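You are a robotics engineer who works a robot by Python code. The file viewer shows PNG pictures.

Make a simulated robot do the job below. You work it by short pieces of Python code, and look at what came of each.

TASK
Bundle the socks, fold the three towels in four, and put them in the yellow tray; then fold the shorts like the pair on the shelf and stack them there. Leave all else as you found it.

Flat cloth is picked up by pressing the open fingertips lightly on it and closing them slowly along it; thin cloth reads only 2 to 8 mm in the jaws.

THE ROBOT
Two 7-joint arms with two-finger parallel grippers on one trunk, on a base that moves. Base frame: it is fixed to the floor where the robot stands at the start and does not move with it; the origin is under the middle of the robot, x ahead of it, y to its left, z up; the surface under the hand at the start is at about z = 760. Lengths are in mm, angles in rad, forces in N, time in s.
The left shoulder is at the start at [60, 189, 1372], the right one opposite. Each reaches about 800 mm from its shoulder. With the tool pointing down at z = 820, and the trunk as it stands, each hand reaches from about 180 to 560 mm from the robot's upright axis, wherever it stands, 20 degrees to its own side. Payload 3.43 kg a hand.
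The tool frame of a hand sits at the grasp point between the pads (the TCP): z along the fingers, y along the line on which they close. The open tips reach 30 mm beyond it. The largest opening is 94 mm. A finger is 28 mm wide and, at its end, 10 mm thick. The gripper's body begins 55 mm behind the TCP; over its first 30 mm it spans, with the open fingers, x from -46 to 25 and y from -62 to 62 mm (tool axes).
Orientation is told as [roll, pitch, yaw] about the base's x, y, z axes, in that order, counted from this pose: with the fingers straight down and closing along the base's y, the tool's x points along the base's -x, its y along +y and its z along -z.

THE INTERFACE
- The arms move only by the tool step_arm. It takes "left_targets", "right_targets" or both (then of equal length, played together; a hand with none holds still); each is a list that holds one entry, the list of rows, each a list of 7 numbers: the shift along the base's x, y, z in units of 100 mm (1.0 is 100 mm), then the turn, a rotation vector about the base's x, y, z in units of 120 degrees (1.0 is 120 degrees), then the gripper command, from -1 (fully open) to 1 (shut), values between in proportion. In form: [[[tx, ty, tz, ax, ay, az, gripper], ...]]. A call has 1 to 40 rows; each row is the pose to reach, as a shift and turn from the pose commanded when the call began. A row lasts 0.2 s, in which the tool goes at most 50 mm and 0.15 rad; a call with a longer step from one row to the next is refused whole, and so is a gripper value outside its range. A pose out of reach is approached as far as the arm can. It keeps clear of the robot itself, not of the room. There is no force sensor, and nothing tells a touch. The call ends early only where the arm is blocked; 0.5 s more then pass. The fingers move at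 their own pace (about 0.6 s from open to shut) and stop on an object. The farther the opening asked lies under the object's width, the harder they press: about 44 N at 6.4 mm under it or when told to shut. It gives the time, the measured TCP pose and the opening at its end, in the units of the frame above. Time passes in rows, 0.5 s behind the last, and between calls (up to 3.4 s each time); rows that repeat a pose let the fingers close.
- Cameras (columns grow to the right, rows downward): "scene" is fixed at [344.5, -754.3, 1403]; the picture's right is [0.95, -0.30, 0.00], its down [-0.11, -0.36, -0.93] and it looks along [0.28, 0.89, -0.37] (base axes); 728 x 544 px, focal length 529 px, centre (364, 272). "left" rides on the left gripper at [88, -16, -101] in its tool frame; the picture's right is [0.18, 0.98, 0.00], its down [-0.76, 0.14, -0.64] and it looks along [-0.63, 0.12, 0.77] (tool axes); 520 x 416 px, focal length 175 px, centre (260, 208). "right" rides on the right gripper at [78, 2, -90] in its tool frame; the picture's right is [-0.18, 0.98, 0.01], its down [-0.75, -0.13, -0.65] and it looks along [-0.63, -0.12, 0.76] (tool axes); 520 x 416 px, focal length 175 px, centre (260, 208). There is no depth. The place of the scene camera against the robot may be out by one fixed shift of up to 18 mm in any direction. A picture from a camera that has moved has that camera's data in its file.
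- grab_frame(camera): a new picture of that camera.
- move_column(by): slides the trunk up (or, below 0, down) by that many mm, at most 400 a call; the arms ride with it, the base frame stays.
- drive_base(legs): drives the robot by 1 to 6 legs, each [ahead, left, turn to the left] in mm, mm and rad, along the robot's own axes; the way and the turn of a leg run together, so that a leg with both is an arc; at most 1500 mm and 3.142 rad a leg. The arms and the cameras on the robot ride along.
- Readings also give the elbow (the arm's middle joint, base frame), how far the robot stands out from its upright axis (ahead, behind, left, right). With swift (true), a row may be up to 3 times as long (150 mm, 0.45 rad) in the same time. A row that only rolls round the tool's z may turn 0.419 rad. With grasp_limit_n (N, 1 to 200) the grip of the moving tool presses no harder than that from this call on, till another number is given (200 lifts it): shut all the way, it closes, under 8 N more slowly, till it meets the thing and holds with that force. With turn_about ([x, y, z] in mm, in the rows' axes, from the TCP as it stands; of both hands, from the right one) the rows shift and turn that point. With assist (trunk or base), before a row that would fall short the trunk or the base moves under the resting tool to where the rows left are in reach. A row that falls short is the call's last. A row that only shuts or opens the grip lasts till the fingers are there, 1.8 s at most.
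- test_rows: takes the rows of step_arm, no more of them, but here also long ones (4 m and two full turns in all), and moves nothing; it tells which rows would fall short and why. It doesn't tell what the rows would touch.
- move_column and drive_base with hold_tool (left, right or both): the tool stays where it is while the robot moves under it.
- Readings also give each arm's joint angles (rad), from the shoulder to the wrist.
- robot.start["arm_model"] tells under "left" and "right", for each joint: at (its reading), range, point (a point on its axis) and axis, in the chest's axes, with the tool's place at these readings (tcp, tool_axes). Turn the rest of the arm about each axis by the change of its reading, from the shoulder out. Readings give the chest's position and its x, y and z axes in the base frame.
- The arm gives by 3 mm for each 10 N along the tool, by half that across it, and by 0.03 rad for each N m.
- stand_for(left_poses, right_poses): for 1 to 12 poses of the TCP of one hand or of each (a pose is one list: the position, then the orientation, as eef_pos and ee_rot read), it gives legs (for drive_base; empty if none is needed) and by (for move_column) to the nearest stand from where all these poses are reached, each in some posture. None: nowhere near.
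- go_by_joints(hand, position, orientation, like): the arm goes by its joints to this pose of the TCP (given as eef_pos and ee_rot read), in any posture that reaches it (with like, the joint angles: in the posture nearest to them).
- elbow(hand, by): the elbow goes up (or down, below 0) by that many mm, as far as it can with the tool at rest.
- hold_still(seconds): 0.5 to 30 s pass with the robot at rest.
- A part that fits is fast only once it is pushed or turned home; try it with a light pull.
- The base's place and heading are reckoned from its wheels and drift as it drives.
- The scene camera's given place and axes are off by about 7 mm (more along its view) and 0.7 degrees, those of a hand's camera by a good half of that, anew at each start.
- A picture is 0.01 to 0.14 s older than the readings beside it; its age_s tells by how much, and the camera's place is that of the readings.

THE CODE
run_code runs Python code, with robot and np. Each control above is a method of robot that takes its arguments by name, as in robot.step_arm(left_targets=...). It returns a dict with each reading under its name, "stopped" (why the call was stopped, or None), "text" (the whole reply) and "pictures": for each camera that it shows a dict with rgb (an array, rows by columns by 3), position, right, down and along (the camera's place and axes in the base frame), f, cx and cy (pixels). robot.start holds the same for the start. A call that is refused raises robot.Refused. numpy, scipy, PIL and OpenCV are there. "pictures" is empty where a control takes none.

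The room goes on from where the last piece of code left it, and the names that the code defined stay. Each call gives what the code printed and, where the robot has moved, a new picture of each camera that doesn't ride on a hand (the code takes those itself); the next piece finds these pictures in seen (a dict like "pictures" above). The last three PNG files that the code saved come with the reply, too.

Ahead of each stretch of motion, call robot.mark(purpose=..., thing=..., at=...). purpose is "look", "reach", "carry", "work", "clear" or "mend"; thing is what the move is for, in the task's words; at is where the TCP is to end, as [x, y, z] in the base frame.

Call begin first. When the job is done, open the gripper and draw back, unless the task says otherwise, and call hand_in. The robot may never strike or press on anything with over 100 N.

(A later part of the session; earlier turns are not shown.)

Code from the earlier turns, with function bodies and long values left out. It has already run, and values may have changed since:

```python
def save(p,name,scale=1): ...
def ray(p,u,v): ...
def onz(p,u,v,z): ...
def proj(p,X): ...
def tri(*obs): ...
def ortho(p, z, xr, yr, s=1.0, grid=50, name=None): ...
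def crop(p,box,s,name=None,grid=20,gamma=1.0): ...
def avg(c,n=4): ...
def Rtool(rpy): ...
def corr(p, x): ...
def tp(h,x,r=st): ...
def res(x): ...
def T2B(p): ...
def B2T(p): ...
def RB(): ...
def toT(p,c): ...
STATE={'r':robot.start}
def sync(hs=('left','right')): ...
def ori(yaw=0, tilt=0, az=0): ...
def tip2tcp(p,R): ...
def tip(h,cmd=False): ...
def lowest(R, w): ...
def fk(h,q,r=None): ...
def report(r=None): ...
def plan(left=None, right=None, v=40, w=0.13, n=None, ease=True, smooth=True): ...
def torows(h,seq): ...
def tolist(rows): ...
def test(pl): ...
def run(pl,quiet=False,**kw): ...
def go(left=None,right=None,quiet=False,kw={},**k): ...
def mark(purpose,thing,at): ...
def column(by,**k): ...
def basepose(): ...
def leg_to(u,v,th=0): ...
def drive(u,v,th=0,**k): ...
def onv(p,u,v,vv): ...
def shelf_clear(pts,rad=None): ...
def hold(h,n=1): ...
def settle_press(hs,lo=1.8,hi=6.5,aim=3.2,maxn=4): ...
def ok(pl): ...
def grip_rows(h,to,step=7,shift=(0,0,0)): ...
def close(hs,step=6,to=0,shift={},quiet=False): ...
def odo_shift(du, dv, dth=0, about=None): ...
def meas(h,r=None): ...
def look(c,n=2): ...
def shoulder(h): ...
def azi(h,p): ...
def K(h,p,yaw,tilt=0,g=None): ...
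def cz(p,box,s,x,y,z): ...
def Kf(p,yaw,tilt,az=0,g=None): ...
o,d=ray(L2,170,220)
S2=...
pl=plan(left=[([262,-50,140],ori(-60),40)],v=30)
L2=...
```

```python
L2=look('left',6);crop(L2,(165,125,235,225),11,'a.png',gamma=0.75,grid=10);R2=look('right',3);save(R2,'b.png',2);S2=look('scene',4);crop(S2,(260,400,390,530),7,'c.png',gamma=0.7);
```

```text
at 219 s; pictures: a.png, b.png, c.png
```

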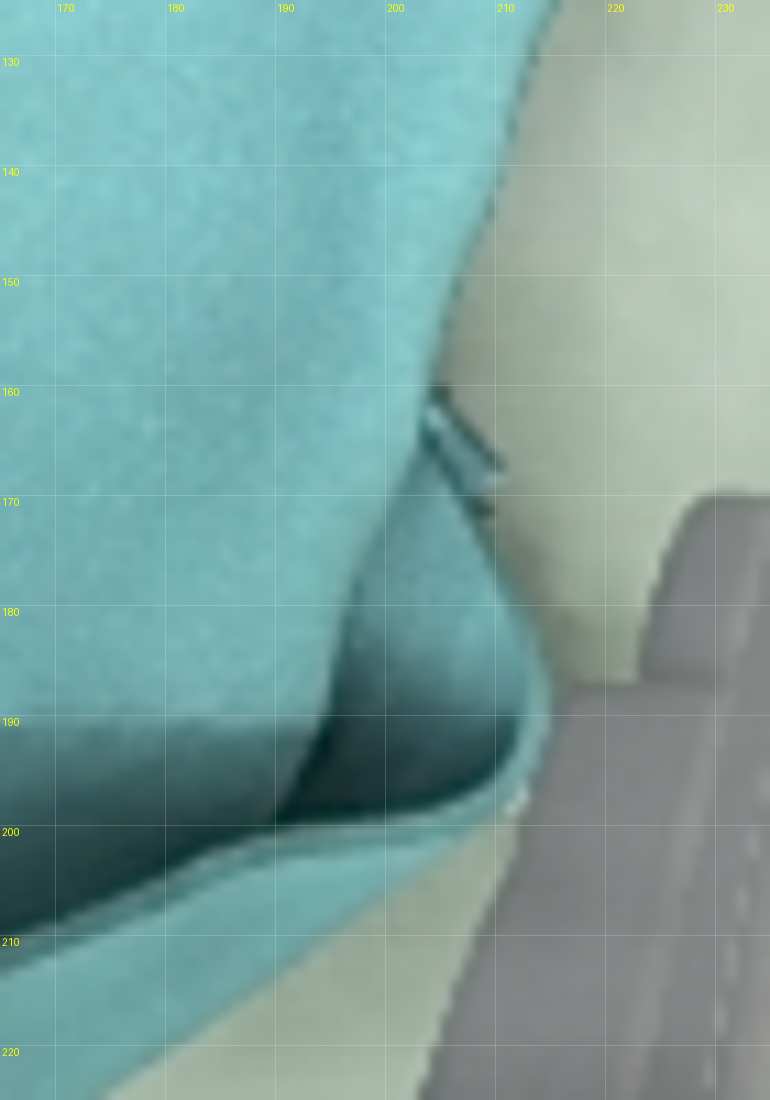

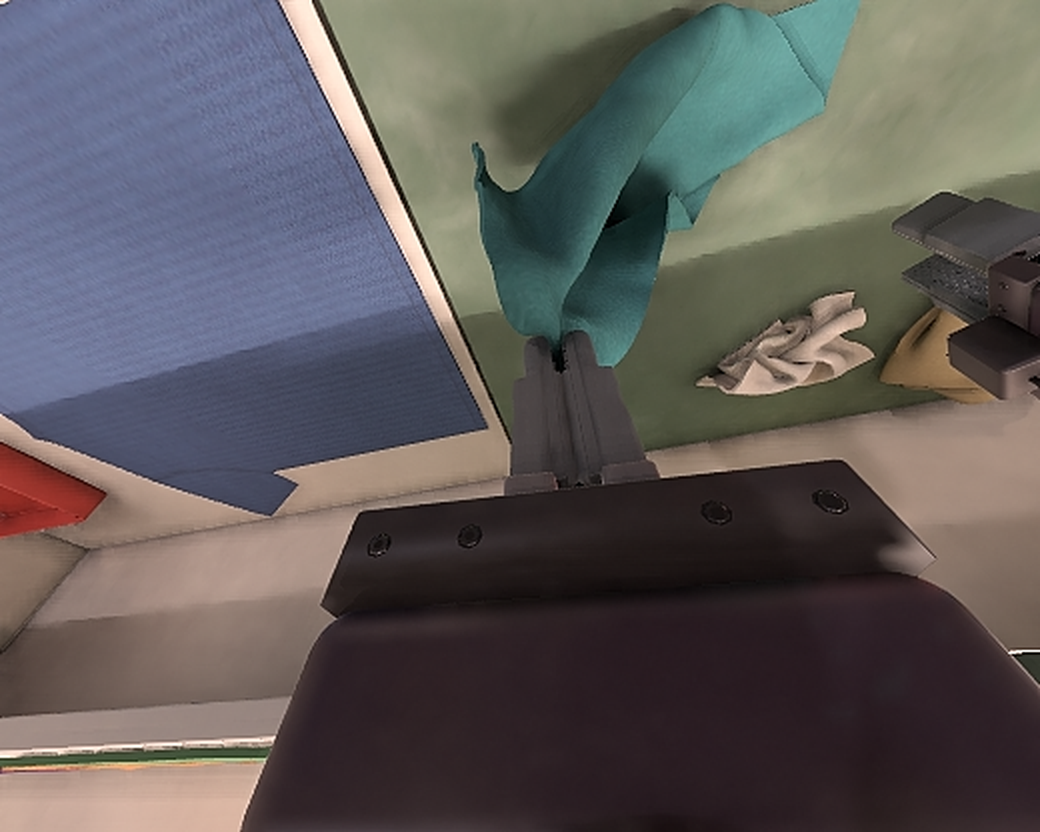

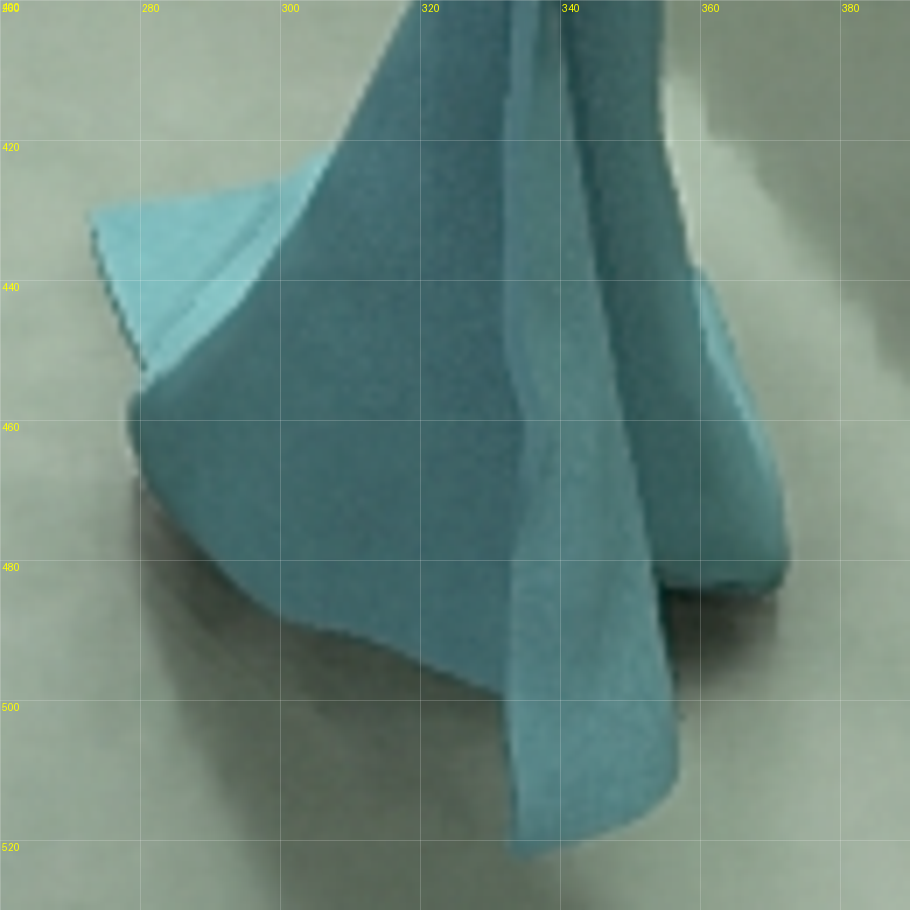

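```python
mark('reach','free corner of the teal towel',[141,-65,31])
Rg=ori(41)
pl=plan(left=[([170,-45,70],ori(10),32),([141,-65,22],Rg,32)],v=30,w=0.14)
if ok(pl):
    run(pl,quiet=True)
    L2=look('left');ortho(L2,4,(80,220),(-140,0),5,name='a.png');save(L2,'b.png',2)
```

```text
15 rows: every row is in reach
at 222 s; pictures: scene, a.png, b.png
```

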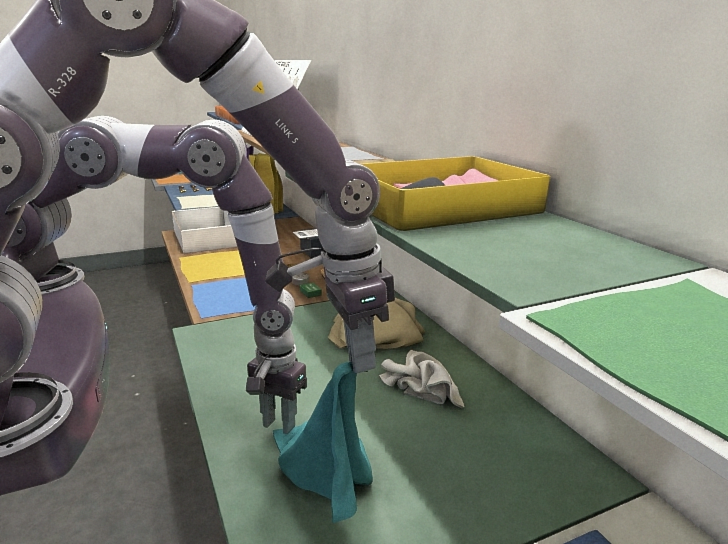

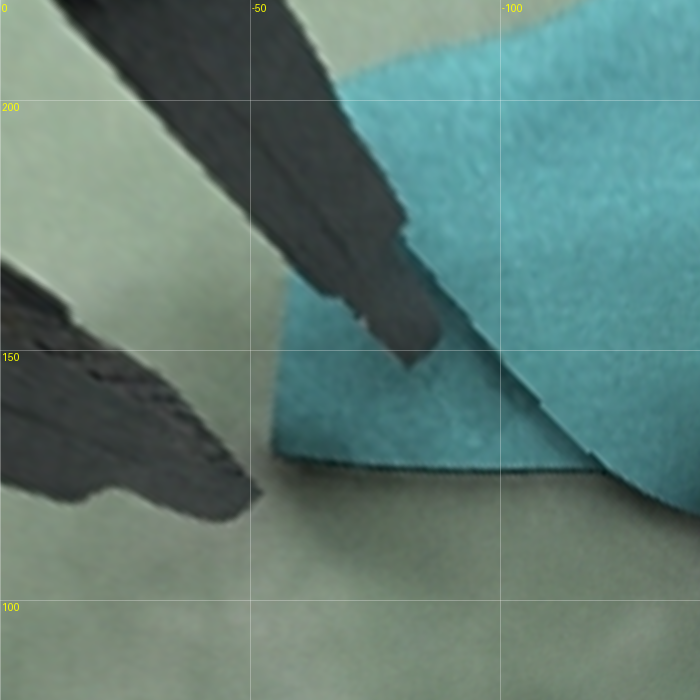

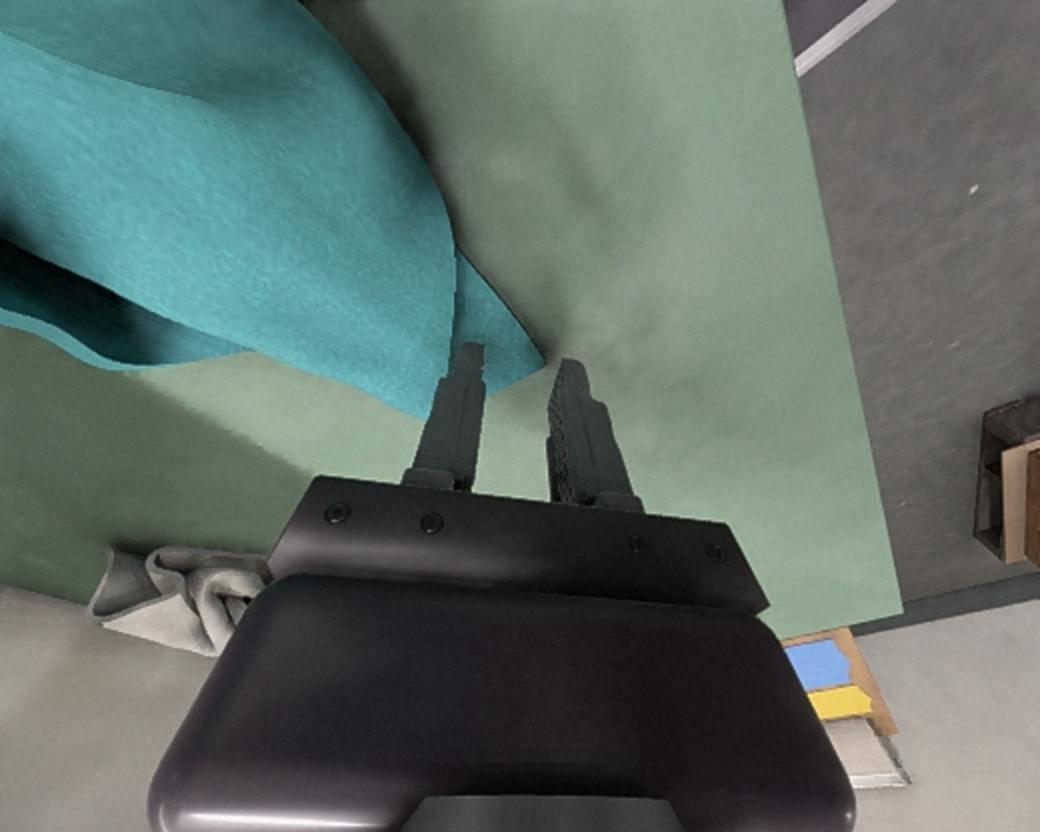

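```python
go(left=[([139,-66,0.5],None,None)],v=10,quiet=True); settle_press(['left'])
close(['left'],shift={'left':(4,-5,0)})
assert STATE['r']['left_opening']>1.5
mark('work','teal towel',[190,100,310])
pl=plan(left=[([145,-50,60],ori(35),None),([170,30,190],ori(15),None),([190,95,280],ori(0),None)],right=[None,([189,-345,280],None,None),([190,-365,280],ori(0,0),None)],v=[18,28,22])
if ok(pl):
    run(pl)
    S2=look('scene',1);crop(S2,(200,220,460,530),3.5,'a.png',gamma=0.8);L2=look('left',1);save(L2,'b.png',2);R2=look('right',1);save(R2,'c.png',2)
```

```text
pressed: {'left': (np.float64(4.3), np.float64(3.8))}
left tip [142.8 -70.2   4.1] err [-0.2  0.6  3.6] [0.005 0.002 0.005] open 3.9 elbow [ 67. -43. 507.] shelf 154 q [-0.36  0.97  0.45  1.56 -0.02  0.17  1.1 ]
right tip [ 187.3 -319.9  279.2] err [-0.5 -0.1 -0.7] [0. 0. 0.] open 3.9 elbow [ -45. -319.  695.] shelf 118 q [0.01 0.31 0.25 1.86 0.   0.62 0.08]
t 229.4 base [-264. -129.] 0.002 shoulder z 426
16 rows: every row is in reach
left tip [189.6  95.3 280.4] err [-0.3  0.3  0.4] [-0.     0.002  0.003] open 3.9 elbow [-30.  76. 686.] shelf 102 q [ 0.09  0.39  0.2   1.75  0.    0.8  -0.09]
right tip [ 189.5 -364.6  279.5] err [-0.5  0.6 -0.5] [-0.007  0.    -0.002] open 3.9 elbow [ -27. -338.  684.] shelf 100 q [ 0.12  0.39  0.21  1.75 -0.01  0.78 -0.11]
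t 233.0 base [-264. -129.] 0.002 shoulder z 426
at 234 s; pictures: scene, a.png, b.png, c.png
```

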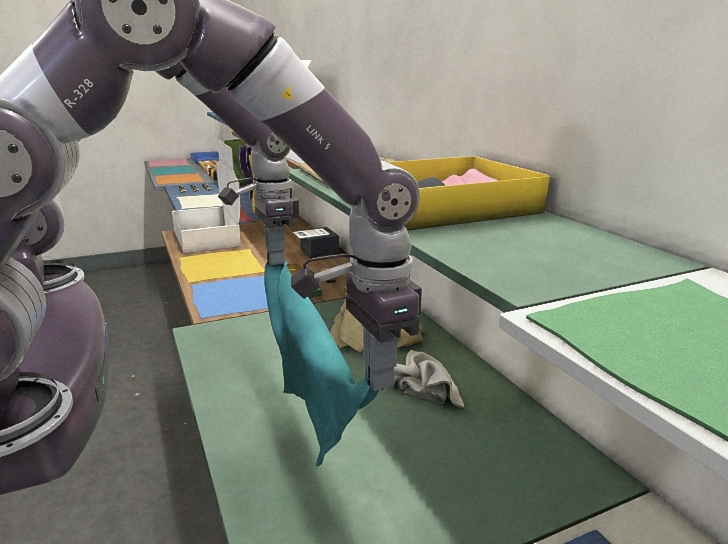

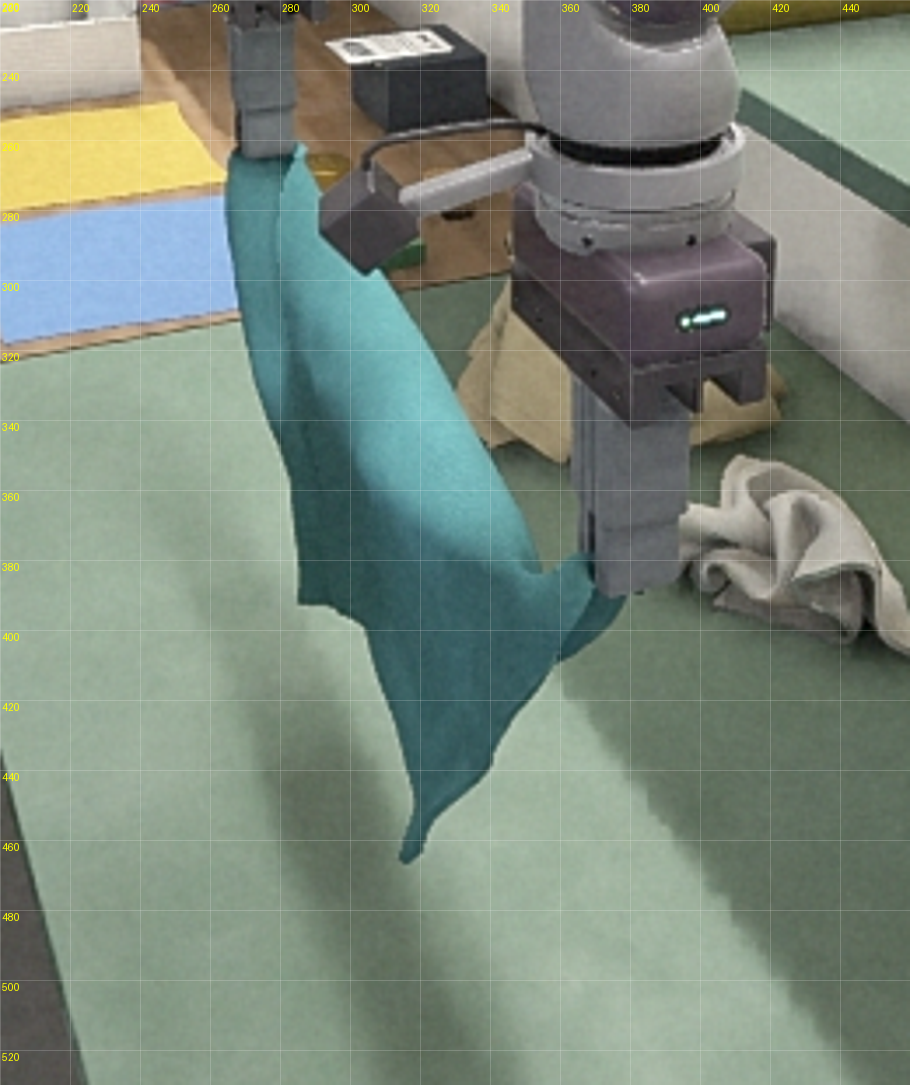

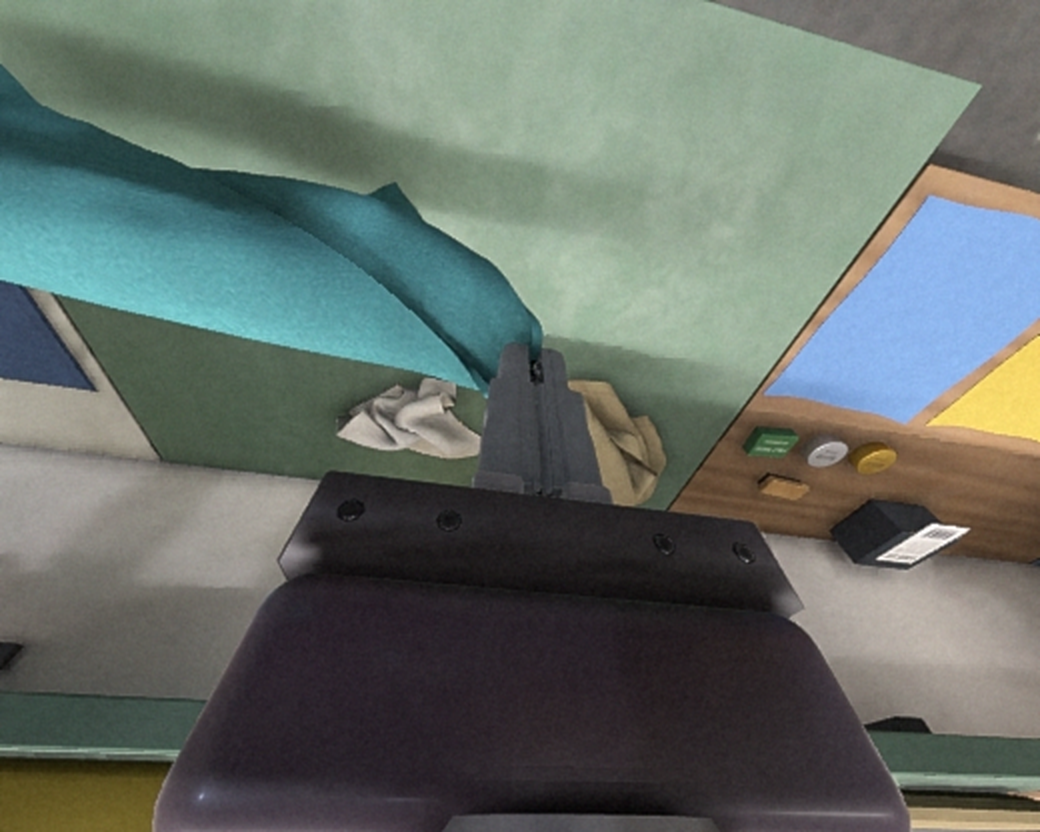

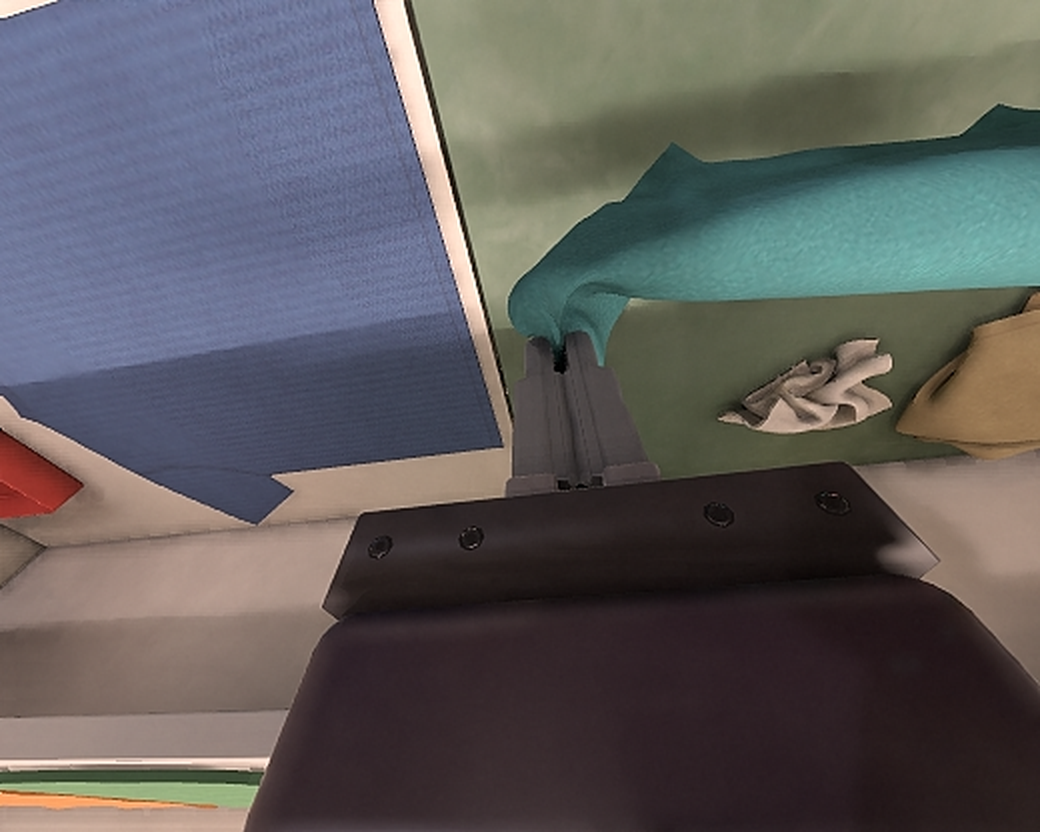

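```python
mark('work','teal towel',[50,100,55])
prof=[(245,268),(248,240),(215,200),(130,125),(62,55),(48,24)]
pl=plan(left=[([u,100,z],None,None) for u,z in prof],right=[([u,-370,z],None,None) for u,z in prof],v=[22,16,20,26,22,14])
if ok(pl):
    run(pl)
    S2=look('scene');ortho(S2,5,(0,330),(-420,160),2,name='a.png');L2=look('left');save(L2,'b.png',2)
```

```text
20 rows: every row is in reach
left tip [47.6 99.4 23.7] err [-0.4 -0.6 -0.3] [-0.     0.002  0.003] open 3.9 elbow [ 61. 102. 538.] shelf 203 q [ 0.15  0.75  0.66  1.92 -0.   -0.18 -0.15]
right tip [  47.5 -369.7   23.5] err [-0.4  0.4 -0.5] [-0.004  0.002 -0.004] open 3.9 elbow [  40. -367.  533.] shelf 215 q [ 0.2   0.61  0.92  1.72  0.04 -0.11 -0.23]
t 238.7 base [-264. -129.] 0.002 shoulder z 430
at 239 s; pictures: scene, a.png, b.png
```

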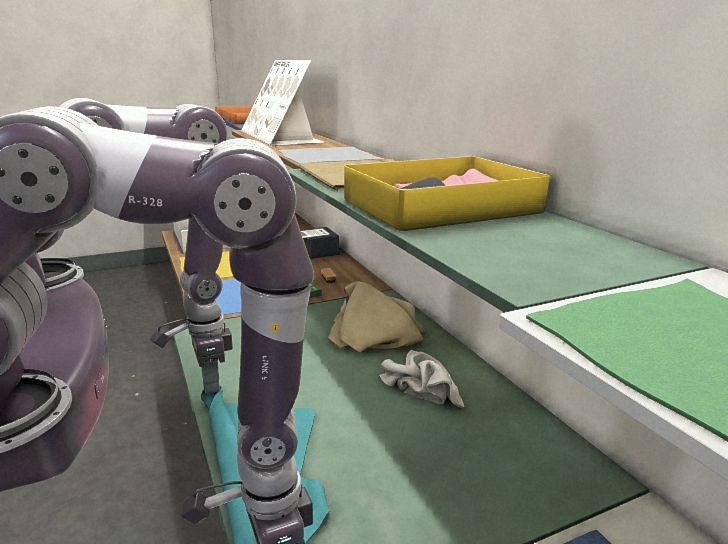

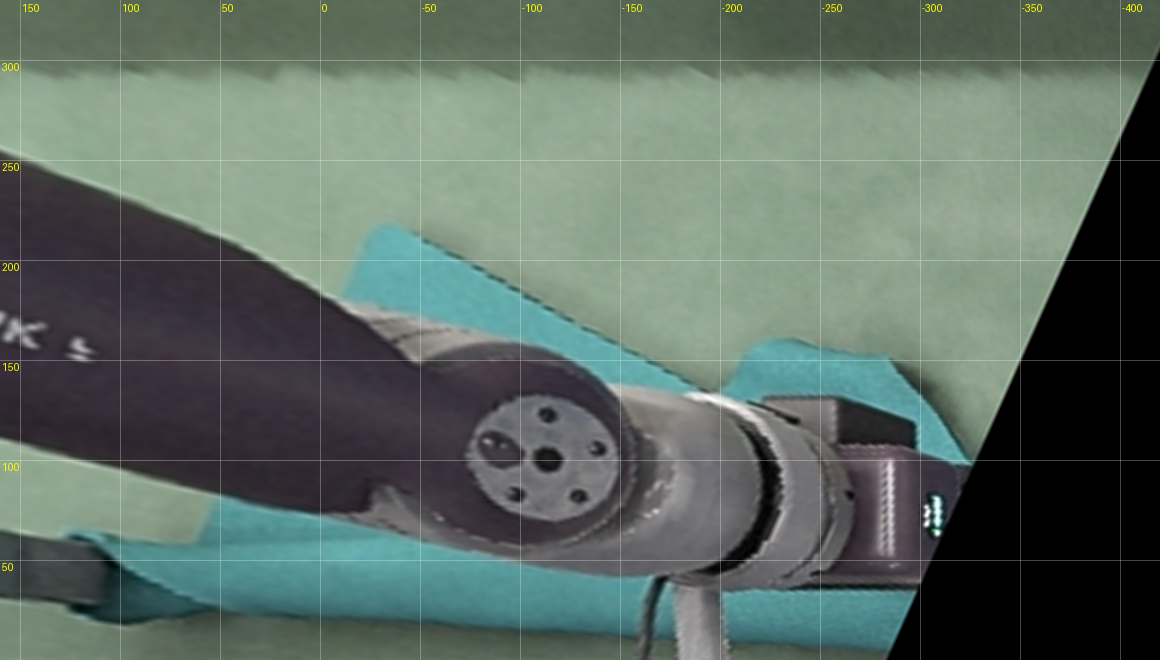

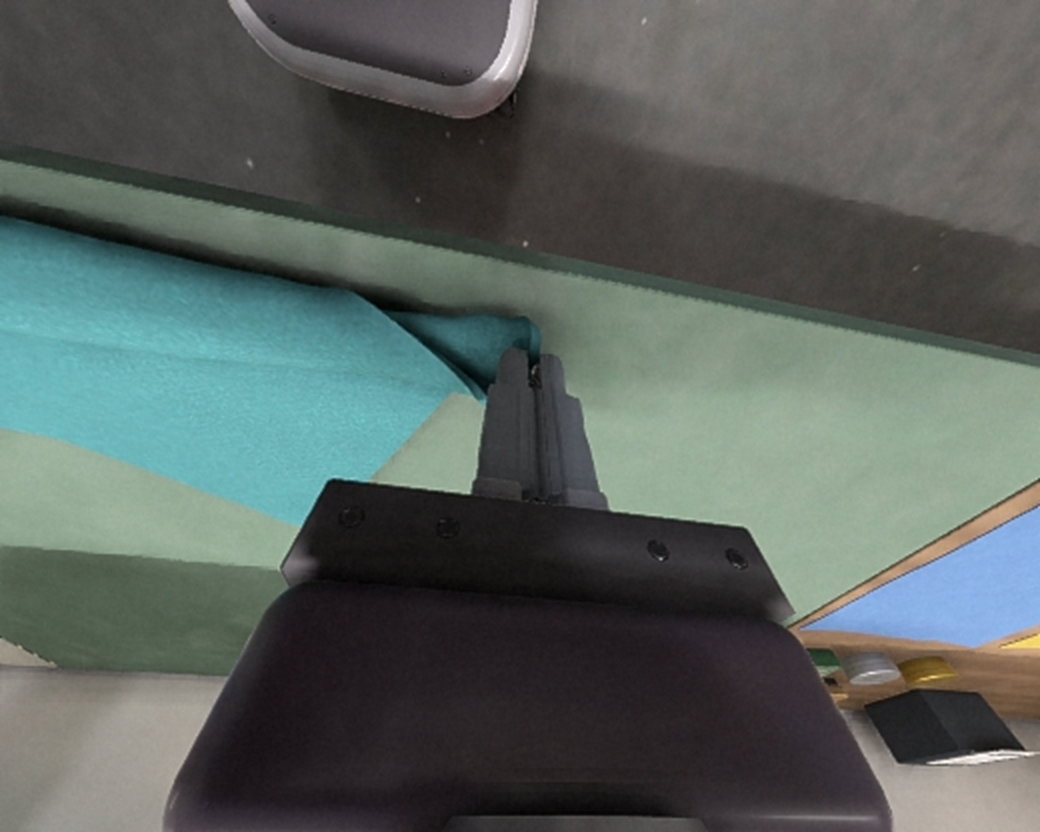

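```python
mark('clear','teal towel',[50,100,90])
close(['left'],step=16,to=32,quiet=True)
mark('reach','second corner of the teal towel',[196,-41,55])
Rg=ori(-117)
pl=plan(left=[([55,100,65],ori(-10),None),([150,20,70],ori(-75),None),([196,-41,26],Rg,None)],v=[22,35,25],w=0.146)
if ok(pl):
    run(pl)
    L2=look('left');ortho(L2,4,(130,270),(-120,20),5,name='a.png');save(L2,'b.png',2)
```

```text
17 rows: every row is in reach
left tip [195.3 -41.4  25.5] err [-0.8 -0.4 -0.5] [ 0.001 -0.004  0.005] open 31.7 elbow [ 82. -13. 515.] shelf 112 q [-0.25  1.01  0.35  1.48 -0.01  0.3  -1.78]
right tip [  47.3 -370.5   23.1] err [-0.6 -0.4 -0.9] [-0.004  0.002 -0.004] open 3.9 elbow [  41. -369.  533.] shelf 215 q [ 0.21  0.61  0.92  1.72  0.04 -0.11 -0.23]
t 243.7 base [-264. -129.] 0.002 shoulder z 430
at 244 s; pictures: scene, a.png, b.png
```

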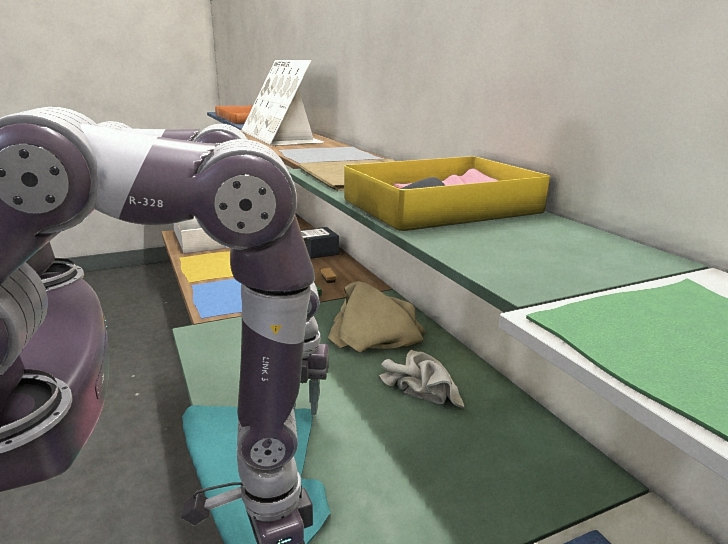

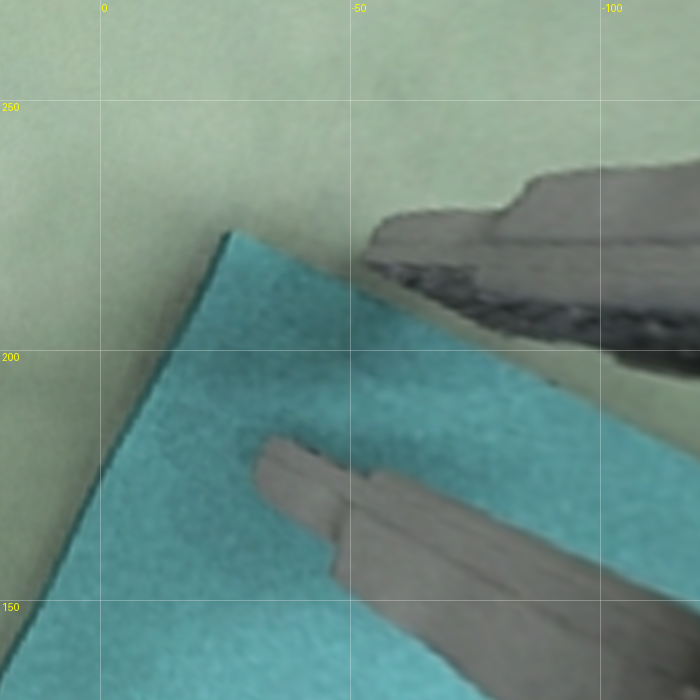

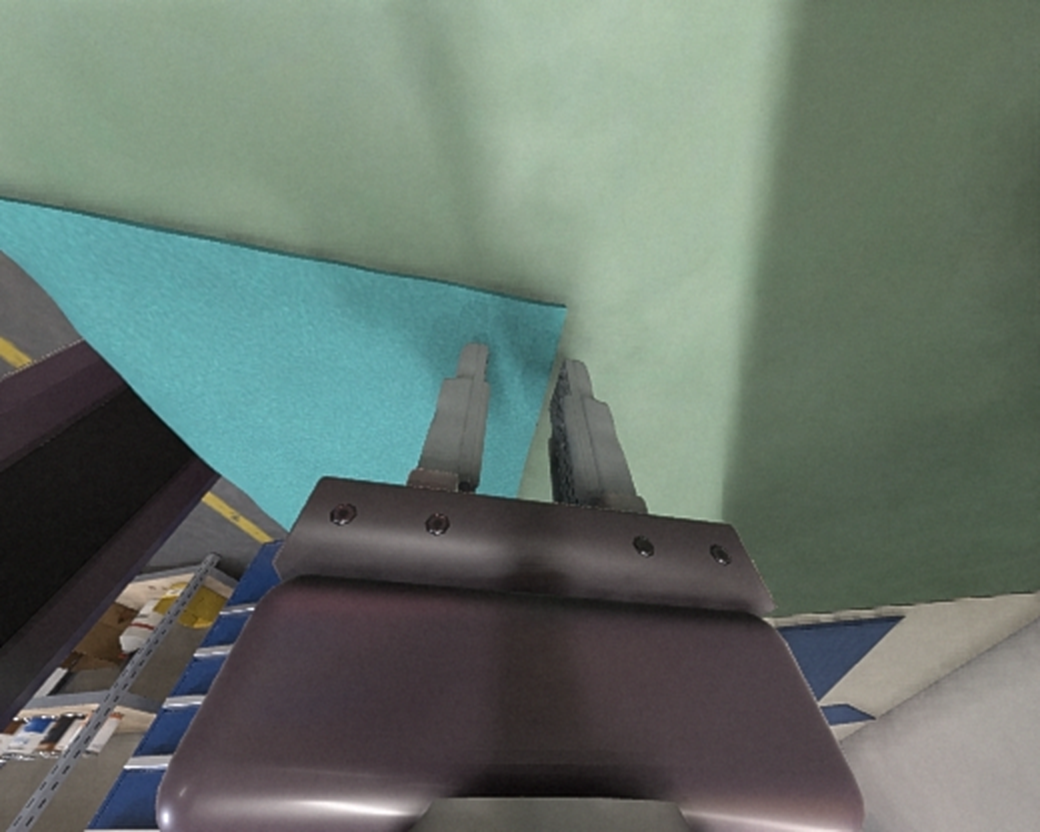

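```python
go(left=[([201,-39,-0.5],ori(-116,5,154),None)],v=12,quiet=True); settle_press(['left'])
close(['left'],shift={'left':(-9,4,0)})
assert STATE['r']['left_opening']>1.5
mark('work','teal towel',[120,70,330])
pl=plan(left=[([185,-30,60],ori(-112),None),([160,20,190],ori(-100),None),([140,72,300],ori(-90),None)],right=[([60,-366,65],None,None),([105,-350,190],ori(20),None),([140,-332,300],ori(45),None)],v=[18,28,24])
if ok(pl):
    run(pl)
    S2=look('scene',1);crop(S2,(170,200,430,540),3.2,'a.png',gamma=0.8);L2=look('left',1);save(L2,'b.png',2);R2=look('right',1);save(R2,'c.png',2)
```

```text
pressed: {'left': (np.float64(3.5), np.float64(4.0))}
left tip [193.7 -36.8   3.6] err [ 1.5 -1.8  4.1] [ 0.002 -0.007 -0.   ] open 4.2 elbow [ 89. -16. 488.] shelf 106 q [-0.25  1.12  0.31  1.37 -0.05  0.42 -1.73]
right tip [  47.1 -370.7   22.8] err [-0.9 -0.6 -1.2] [-0.003  0.002 -0.004] open 3.9 elbow [  40. -369.  532.] shelf 216 q [ 0.21  0.61  0.92  1.72  0.04 -0.11 -0.23]
t 246.4 base [-264. -129.] 0.002 shoulder z 430
16 rows: every row is in reach
left tip [139.2  69.2 300.2] err [-0.9 -2.3  0.2] [-0.014 -0.003  0.   ] open 4.2 elbow [-75.  65. 716.] shelf 157 q [ 0.03  0.2   0.26  1.93  0.02  0.75 -1.62]
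right tip [ 139.5 -329.4  300.5] err [-0.5  2.4  0.5] [ 0.006 -0.001 -0.005] open 4.2 elbow [ -76. -322.  709.] shelf 155 q [ 0.04  0.12  0.43  1.83  0.01  0.76 -0.83]
t 250.0 base [-264. -129.] 0.002 shoulder z 432
at 253 s; pictures: scene, a.png, b.png, c.png
```

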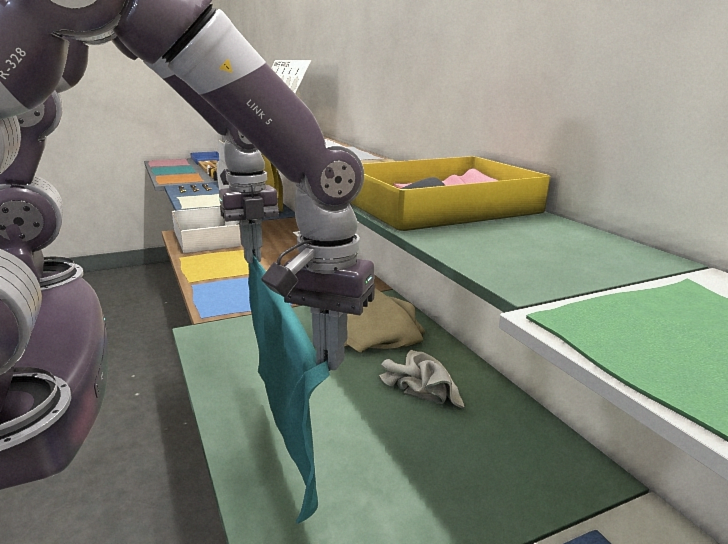

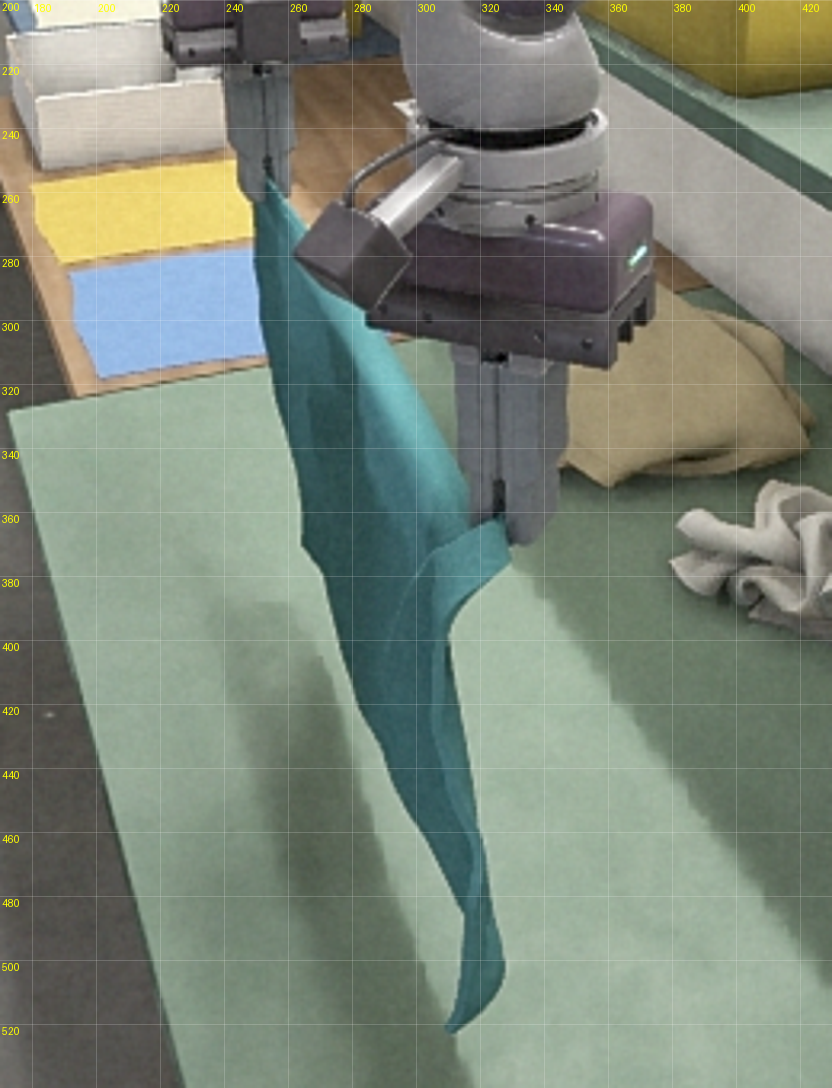

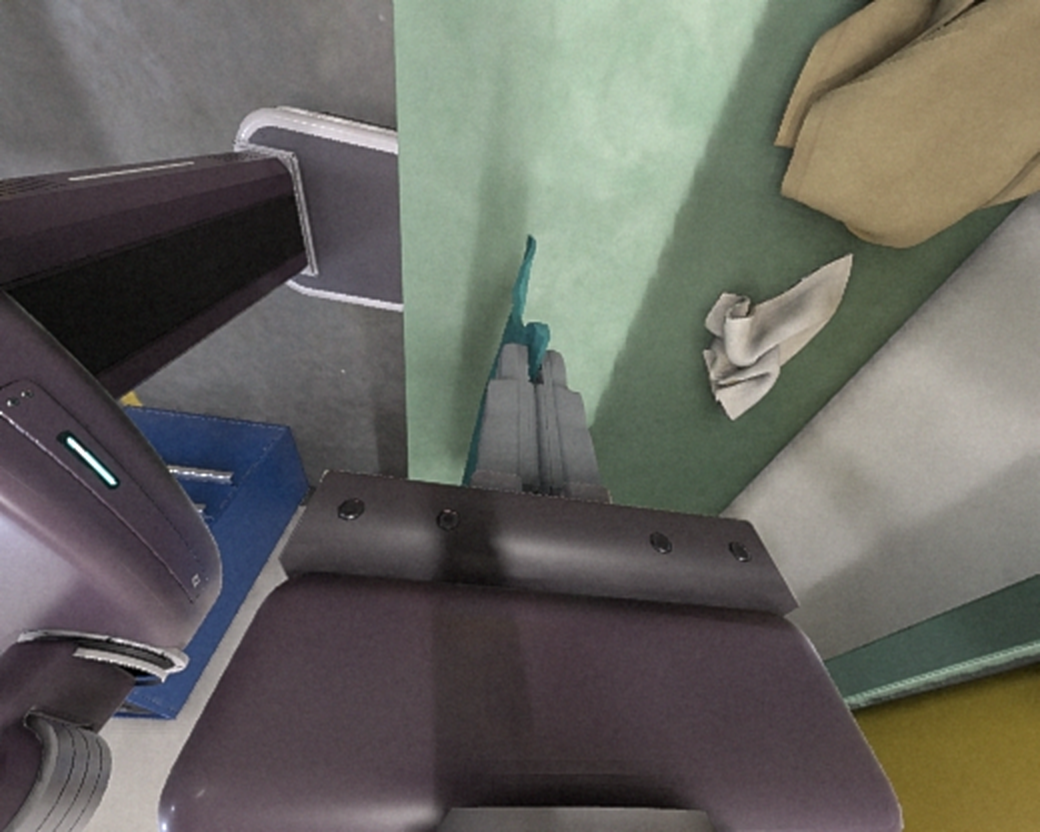

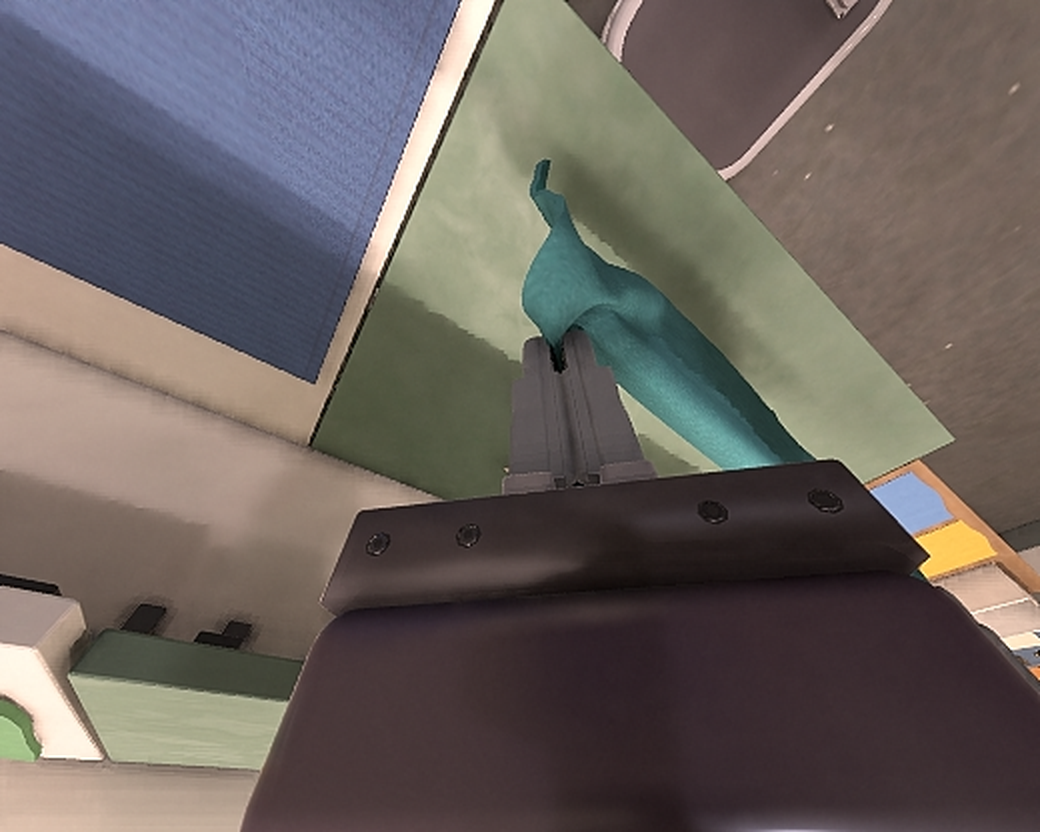

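```python
Dd=tri((S2,310,523),(R2,271,80));Cc=tri((S2,264,370),(L2,265,118));print(Dd,Cc)
zl=float((Dd[0][2]+Cc[0][2])/2); H=300-zl; print('hang',H)
prof=[(55,H+28),(36,H+10),(62,H-18),(150,H-88),(238,70),(H+22,26)]
pl=plan(left=[([u,67,z],None,None) for u,z in prof],right=[([u,-327,z],None,None) for u,z in prof],v=[22,12,16,25,25,14])
if 230<H<290 and ok(pl):
    run(pl)
    S2=look('scene');ortho(S2,5,(-20,330),(-420,160),2,name='a.png');L2=look('left');save(L2,'b.png',2);R2=look('right');save(R2,'c.png',2)
```

```text
(array([  94.4, -358.8,   76.8]), [0.6, 0.6]) (array([145.9,  68.6,  57.4]), [1.7, 1.7])
hang 232.9
23 rows: every row is in reach
left tip [254.8  66.   26.3] err [-0.2 -0.8  0.3] [-0.009 -0.004 -0.002] open 4.2 elbow [ 98.  66. 493.] shelf 66 q [ 0.02  1.09  0.35  1.23  0.02  0.47 -1.61]
right tip [ 255.9 -324.9   26.2] err [0.9 2.1 0.2] [-0.    -0.003 -0.002] open 3.9 elbow [  94. -322.  484.] shelf 69 q [ 0.02  1.05  0.48  1.12  0.    0.5  -0.8 ]
t 259.1 base [-264. -129.] 0.002 shoulder z 432
at 259 s; pictures: scene, a.png, b.png, c.png
```

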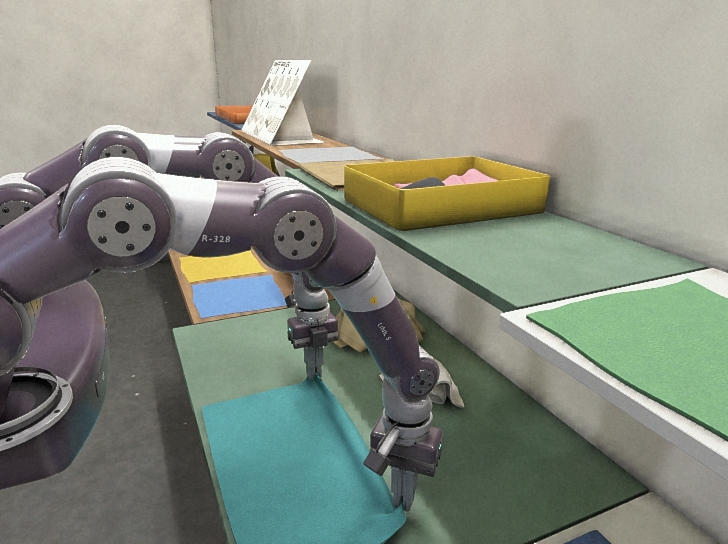

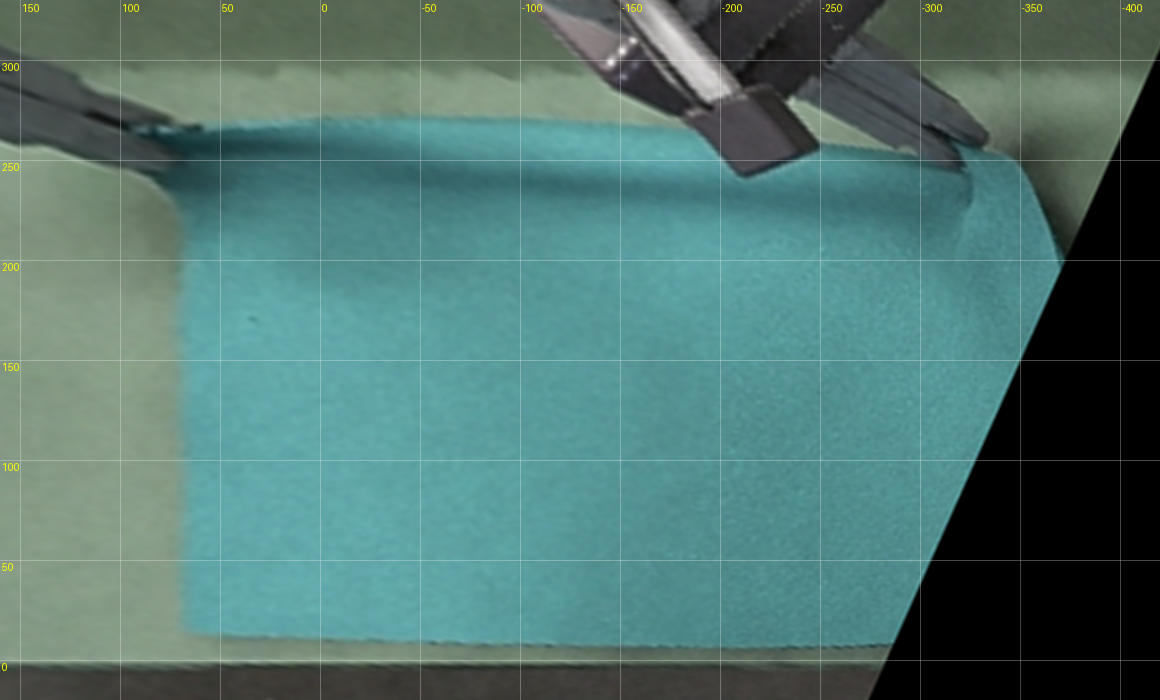

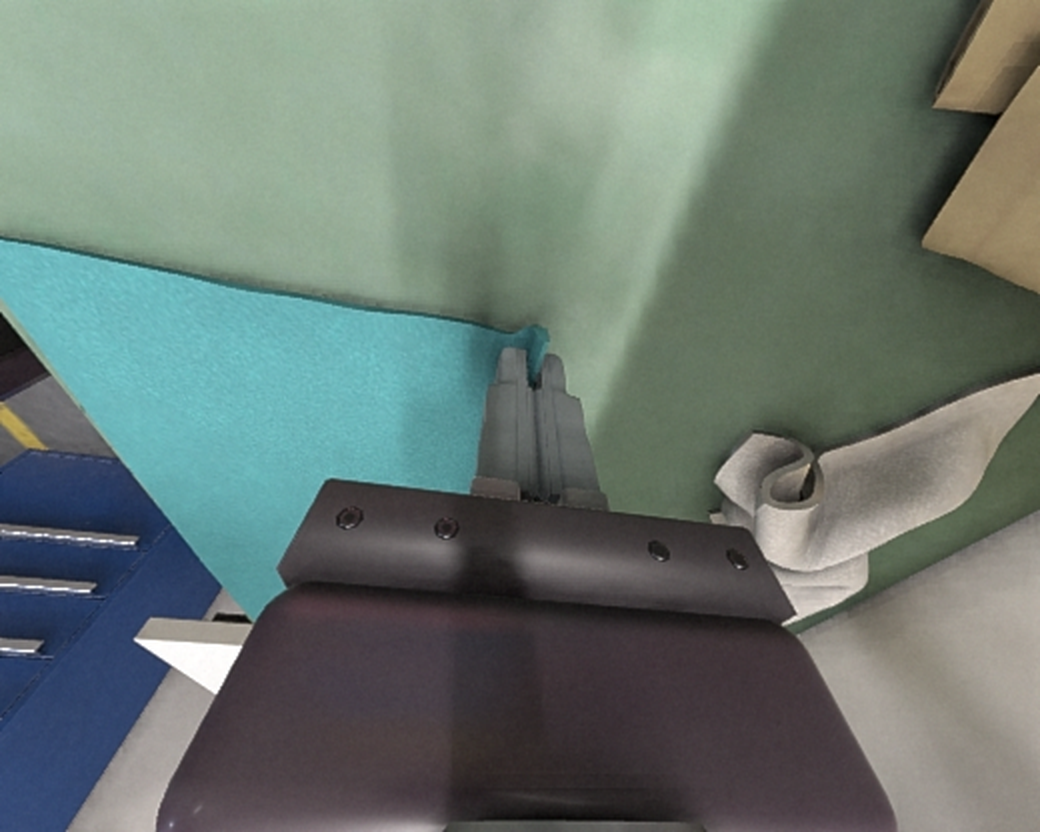

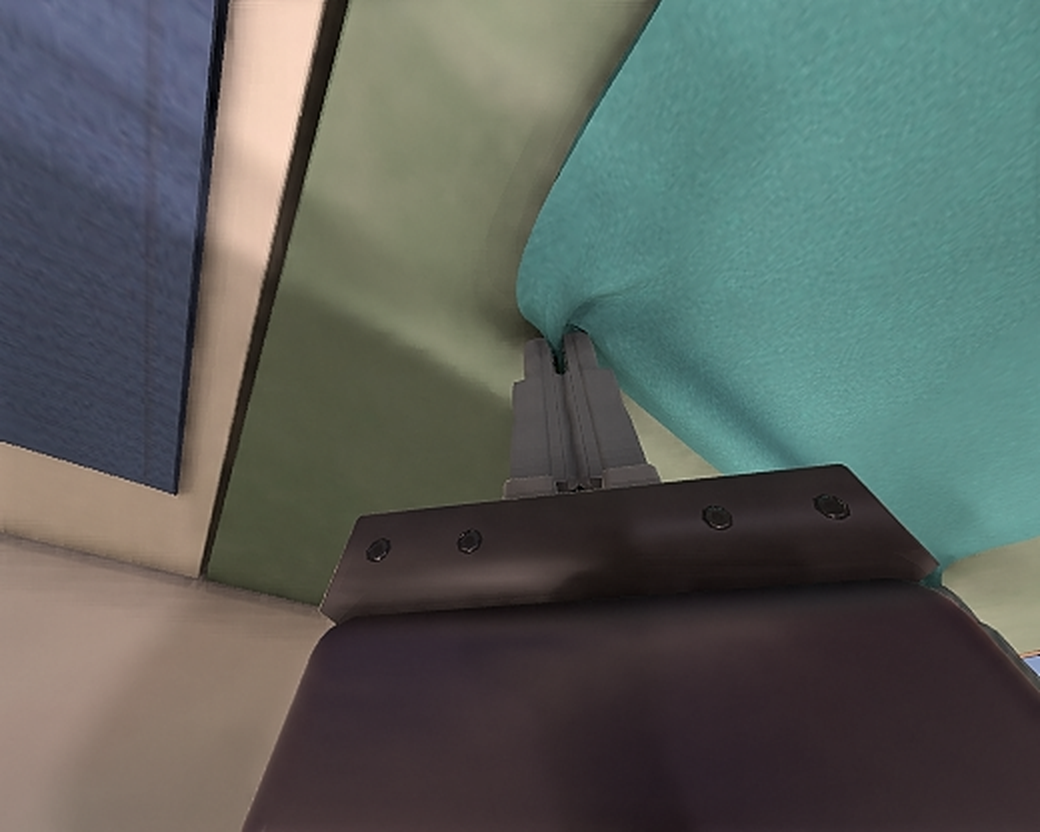

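```python
mark('reach','right far corner of the teal towel',[255,-350,70])
go(left=[([256,67,16],None,None)],right=[([257,-328,17],None,None)],v=10,ease=False,quiet=True)
close(['right'],step=16,to=32,quiet=True)
pl=plan(right=[([256,-332,42],ori(55),None),([252,-350,40],ori(90),None)],v=18,w=0.146)
if ok(pl):
    run(pl)
    R2=look('right');save(R2,'c.png',2);ortho(R2,4,(-20,330),(-430,-230),3,name='a.png');S2=look('scene');ortho(S2,5,(-20,330),(-420,160),2,name='b.png');
```

```text
8 rows: every row is in reach
left tip [255.5  66.4  15.5] err [-0.6 -0.4 -0.5] [-0.004 -0.002  0.003] open 4.2 elbow [100.  65. 483.] shelf 71 q [ 0.01  1.12  0.35  1.2   0.01  0.47 -1.59]
right tip [ 251.8 -350.4   38.8] err [-0.2 -0.3 -1.2] [-0.002  0.    -0.   ] open 32.0 elbow [  90. -338.  497.] shelf 67 q [ 0.07  1.    0.48  1.15 -0.    0.5  -1.64]
t 263.2 base [-264. -129.] 0.002 shoulder z 432
at 263 s; pictures: scene, c.png, a.png, b.png
```

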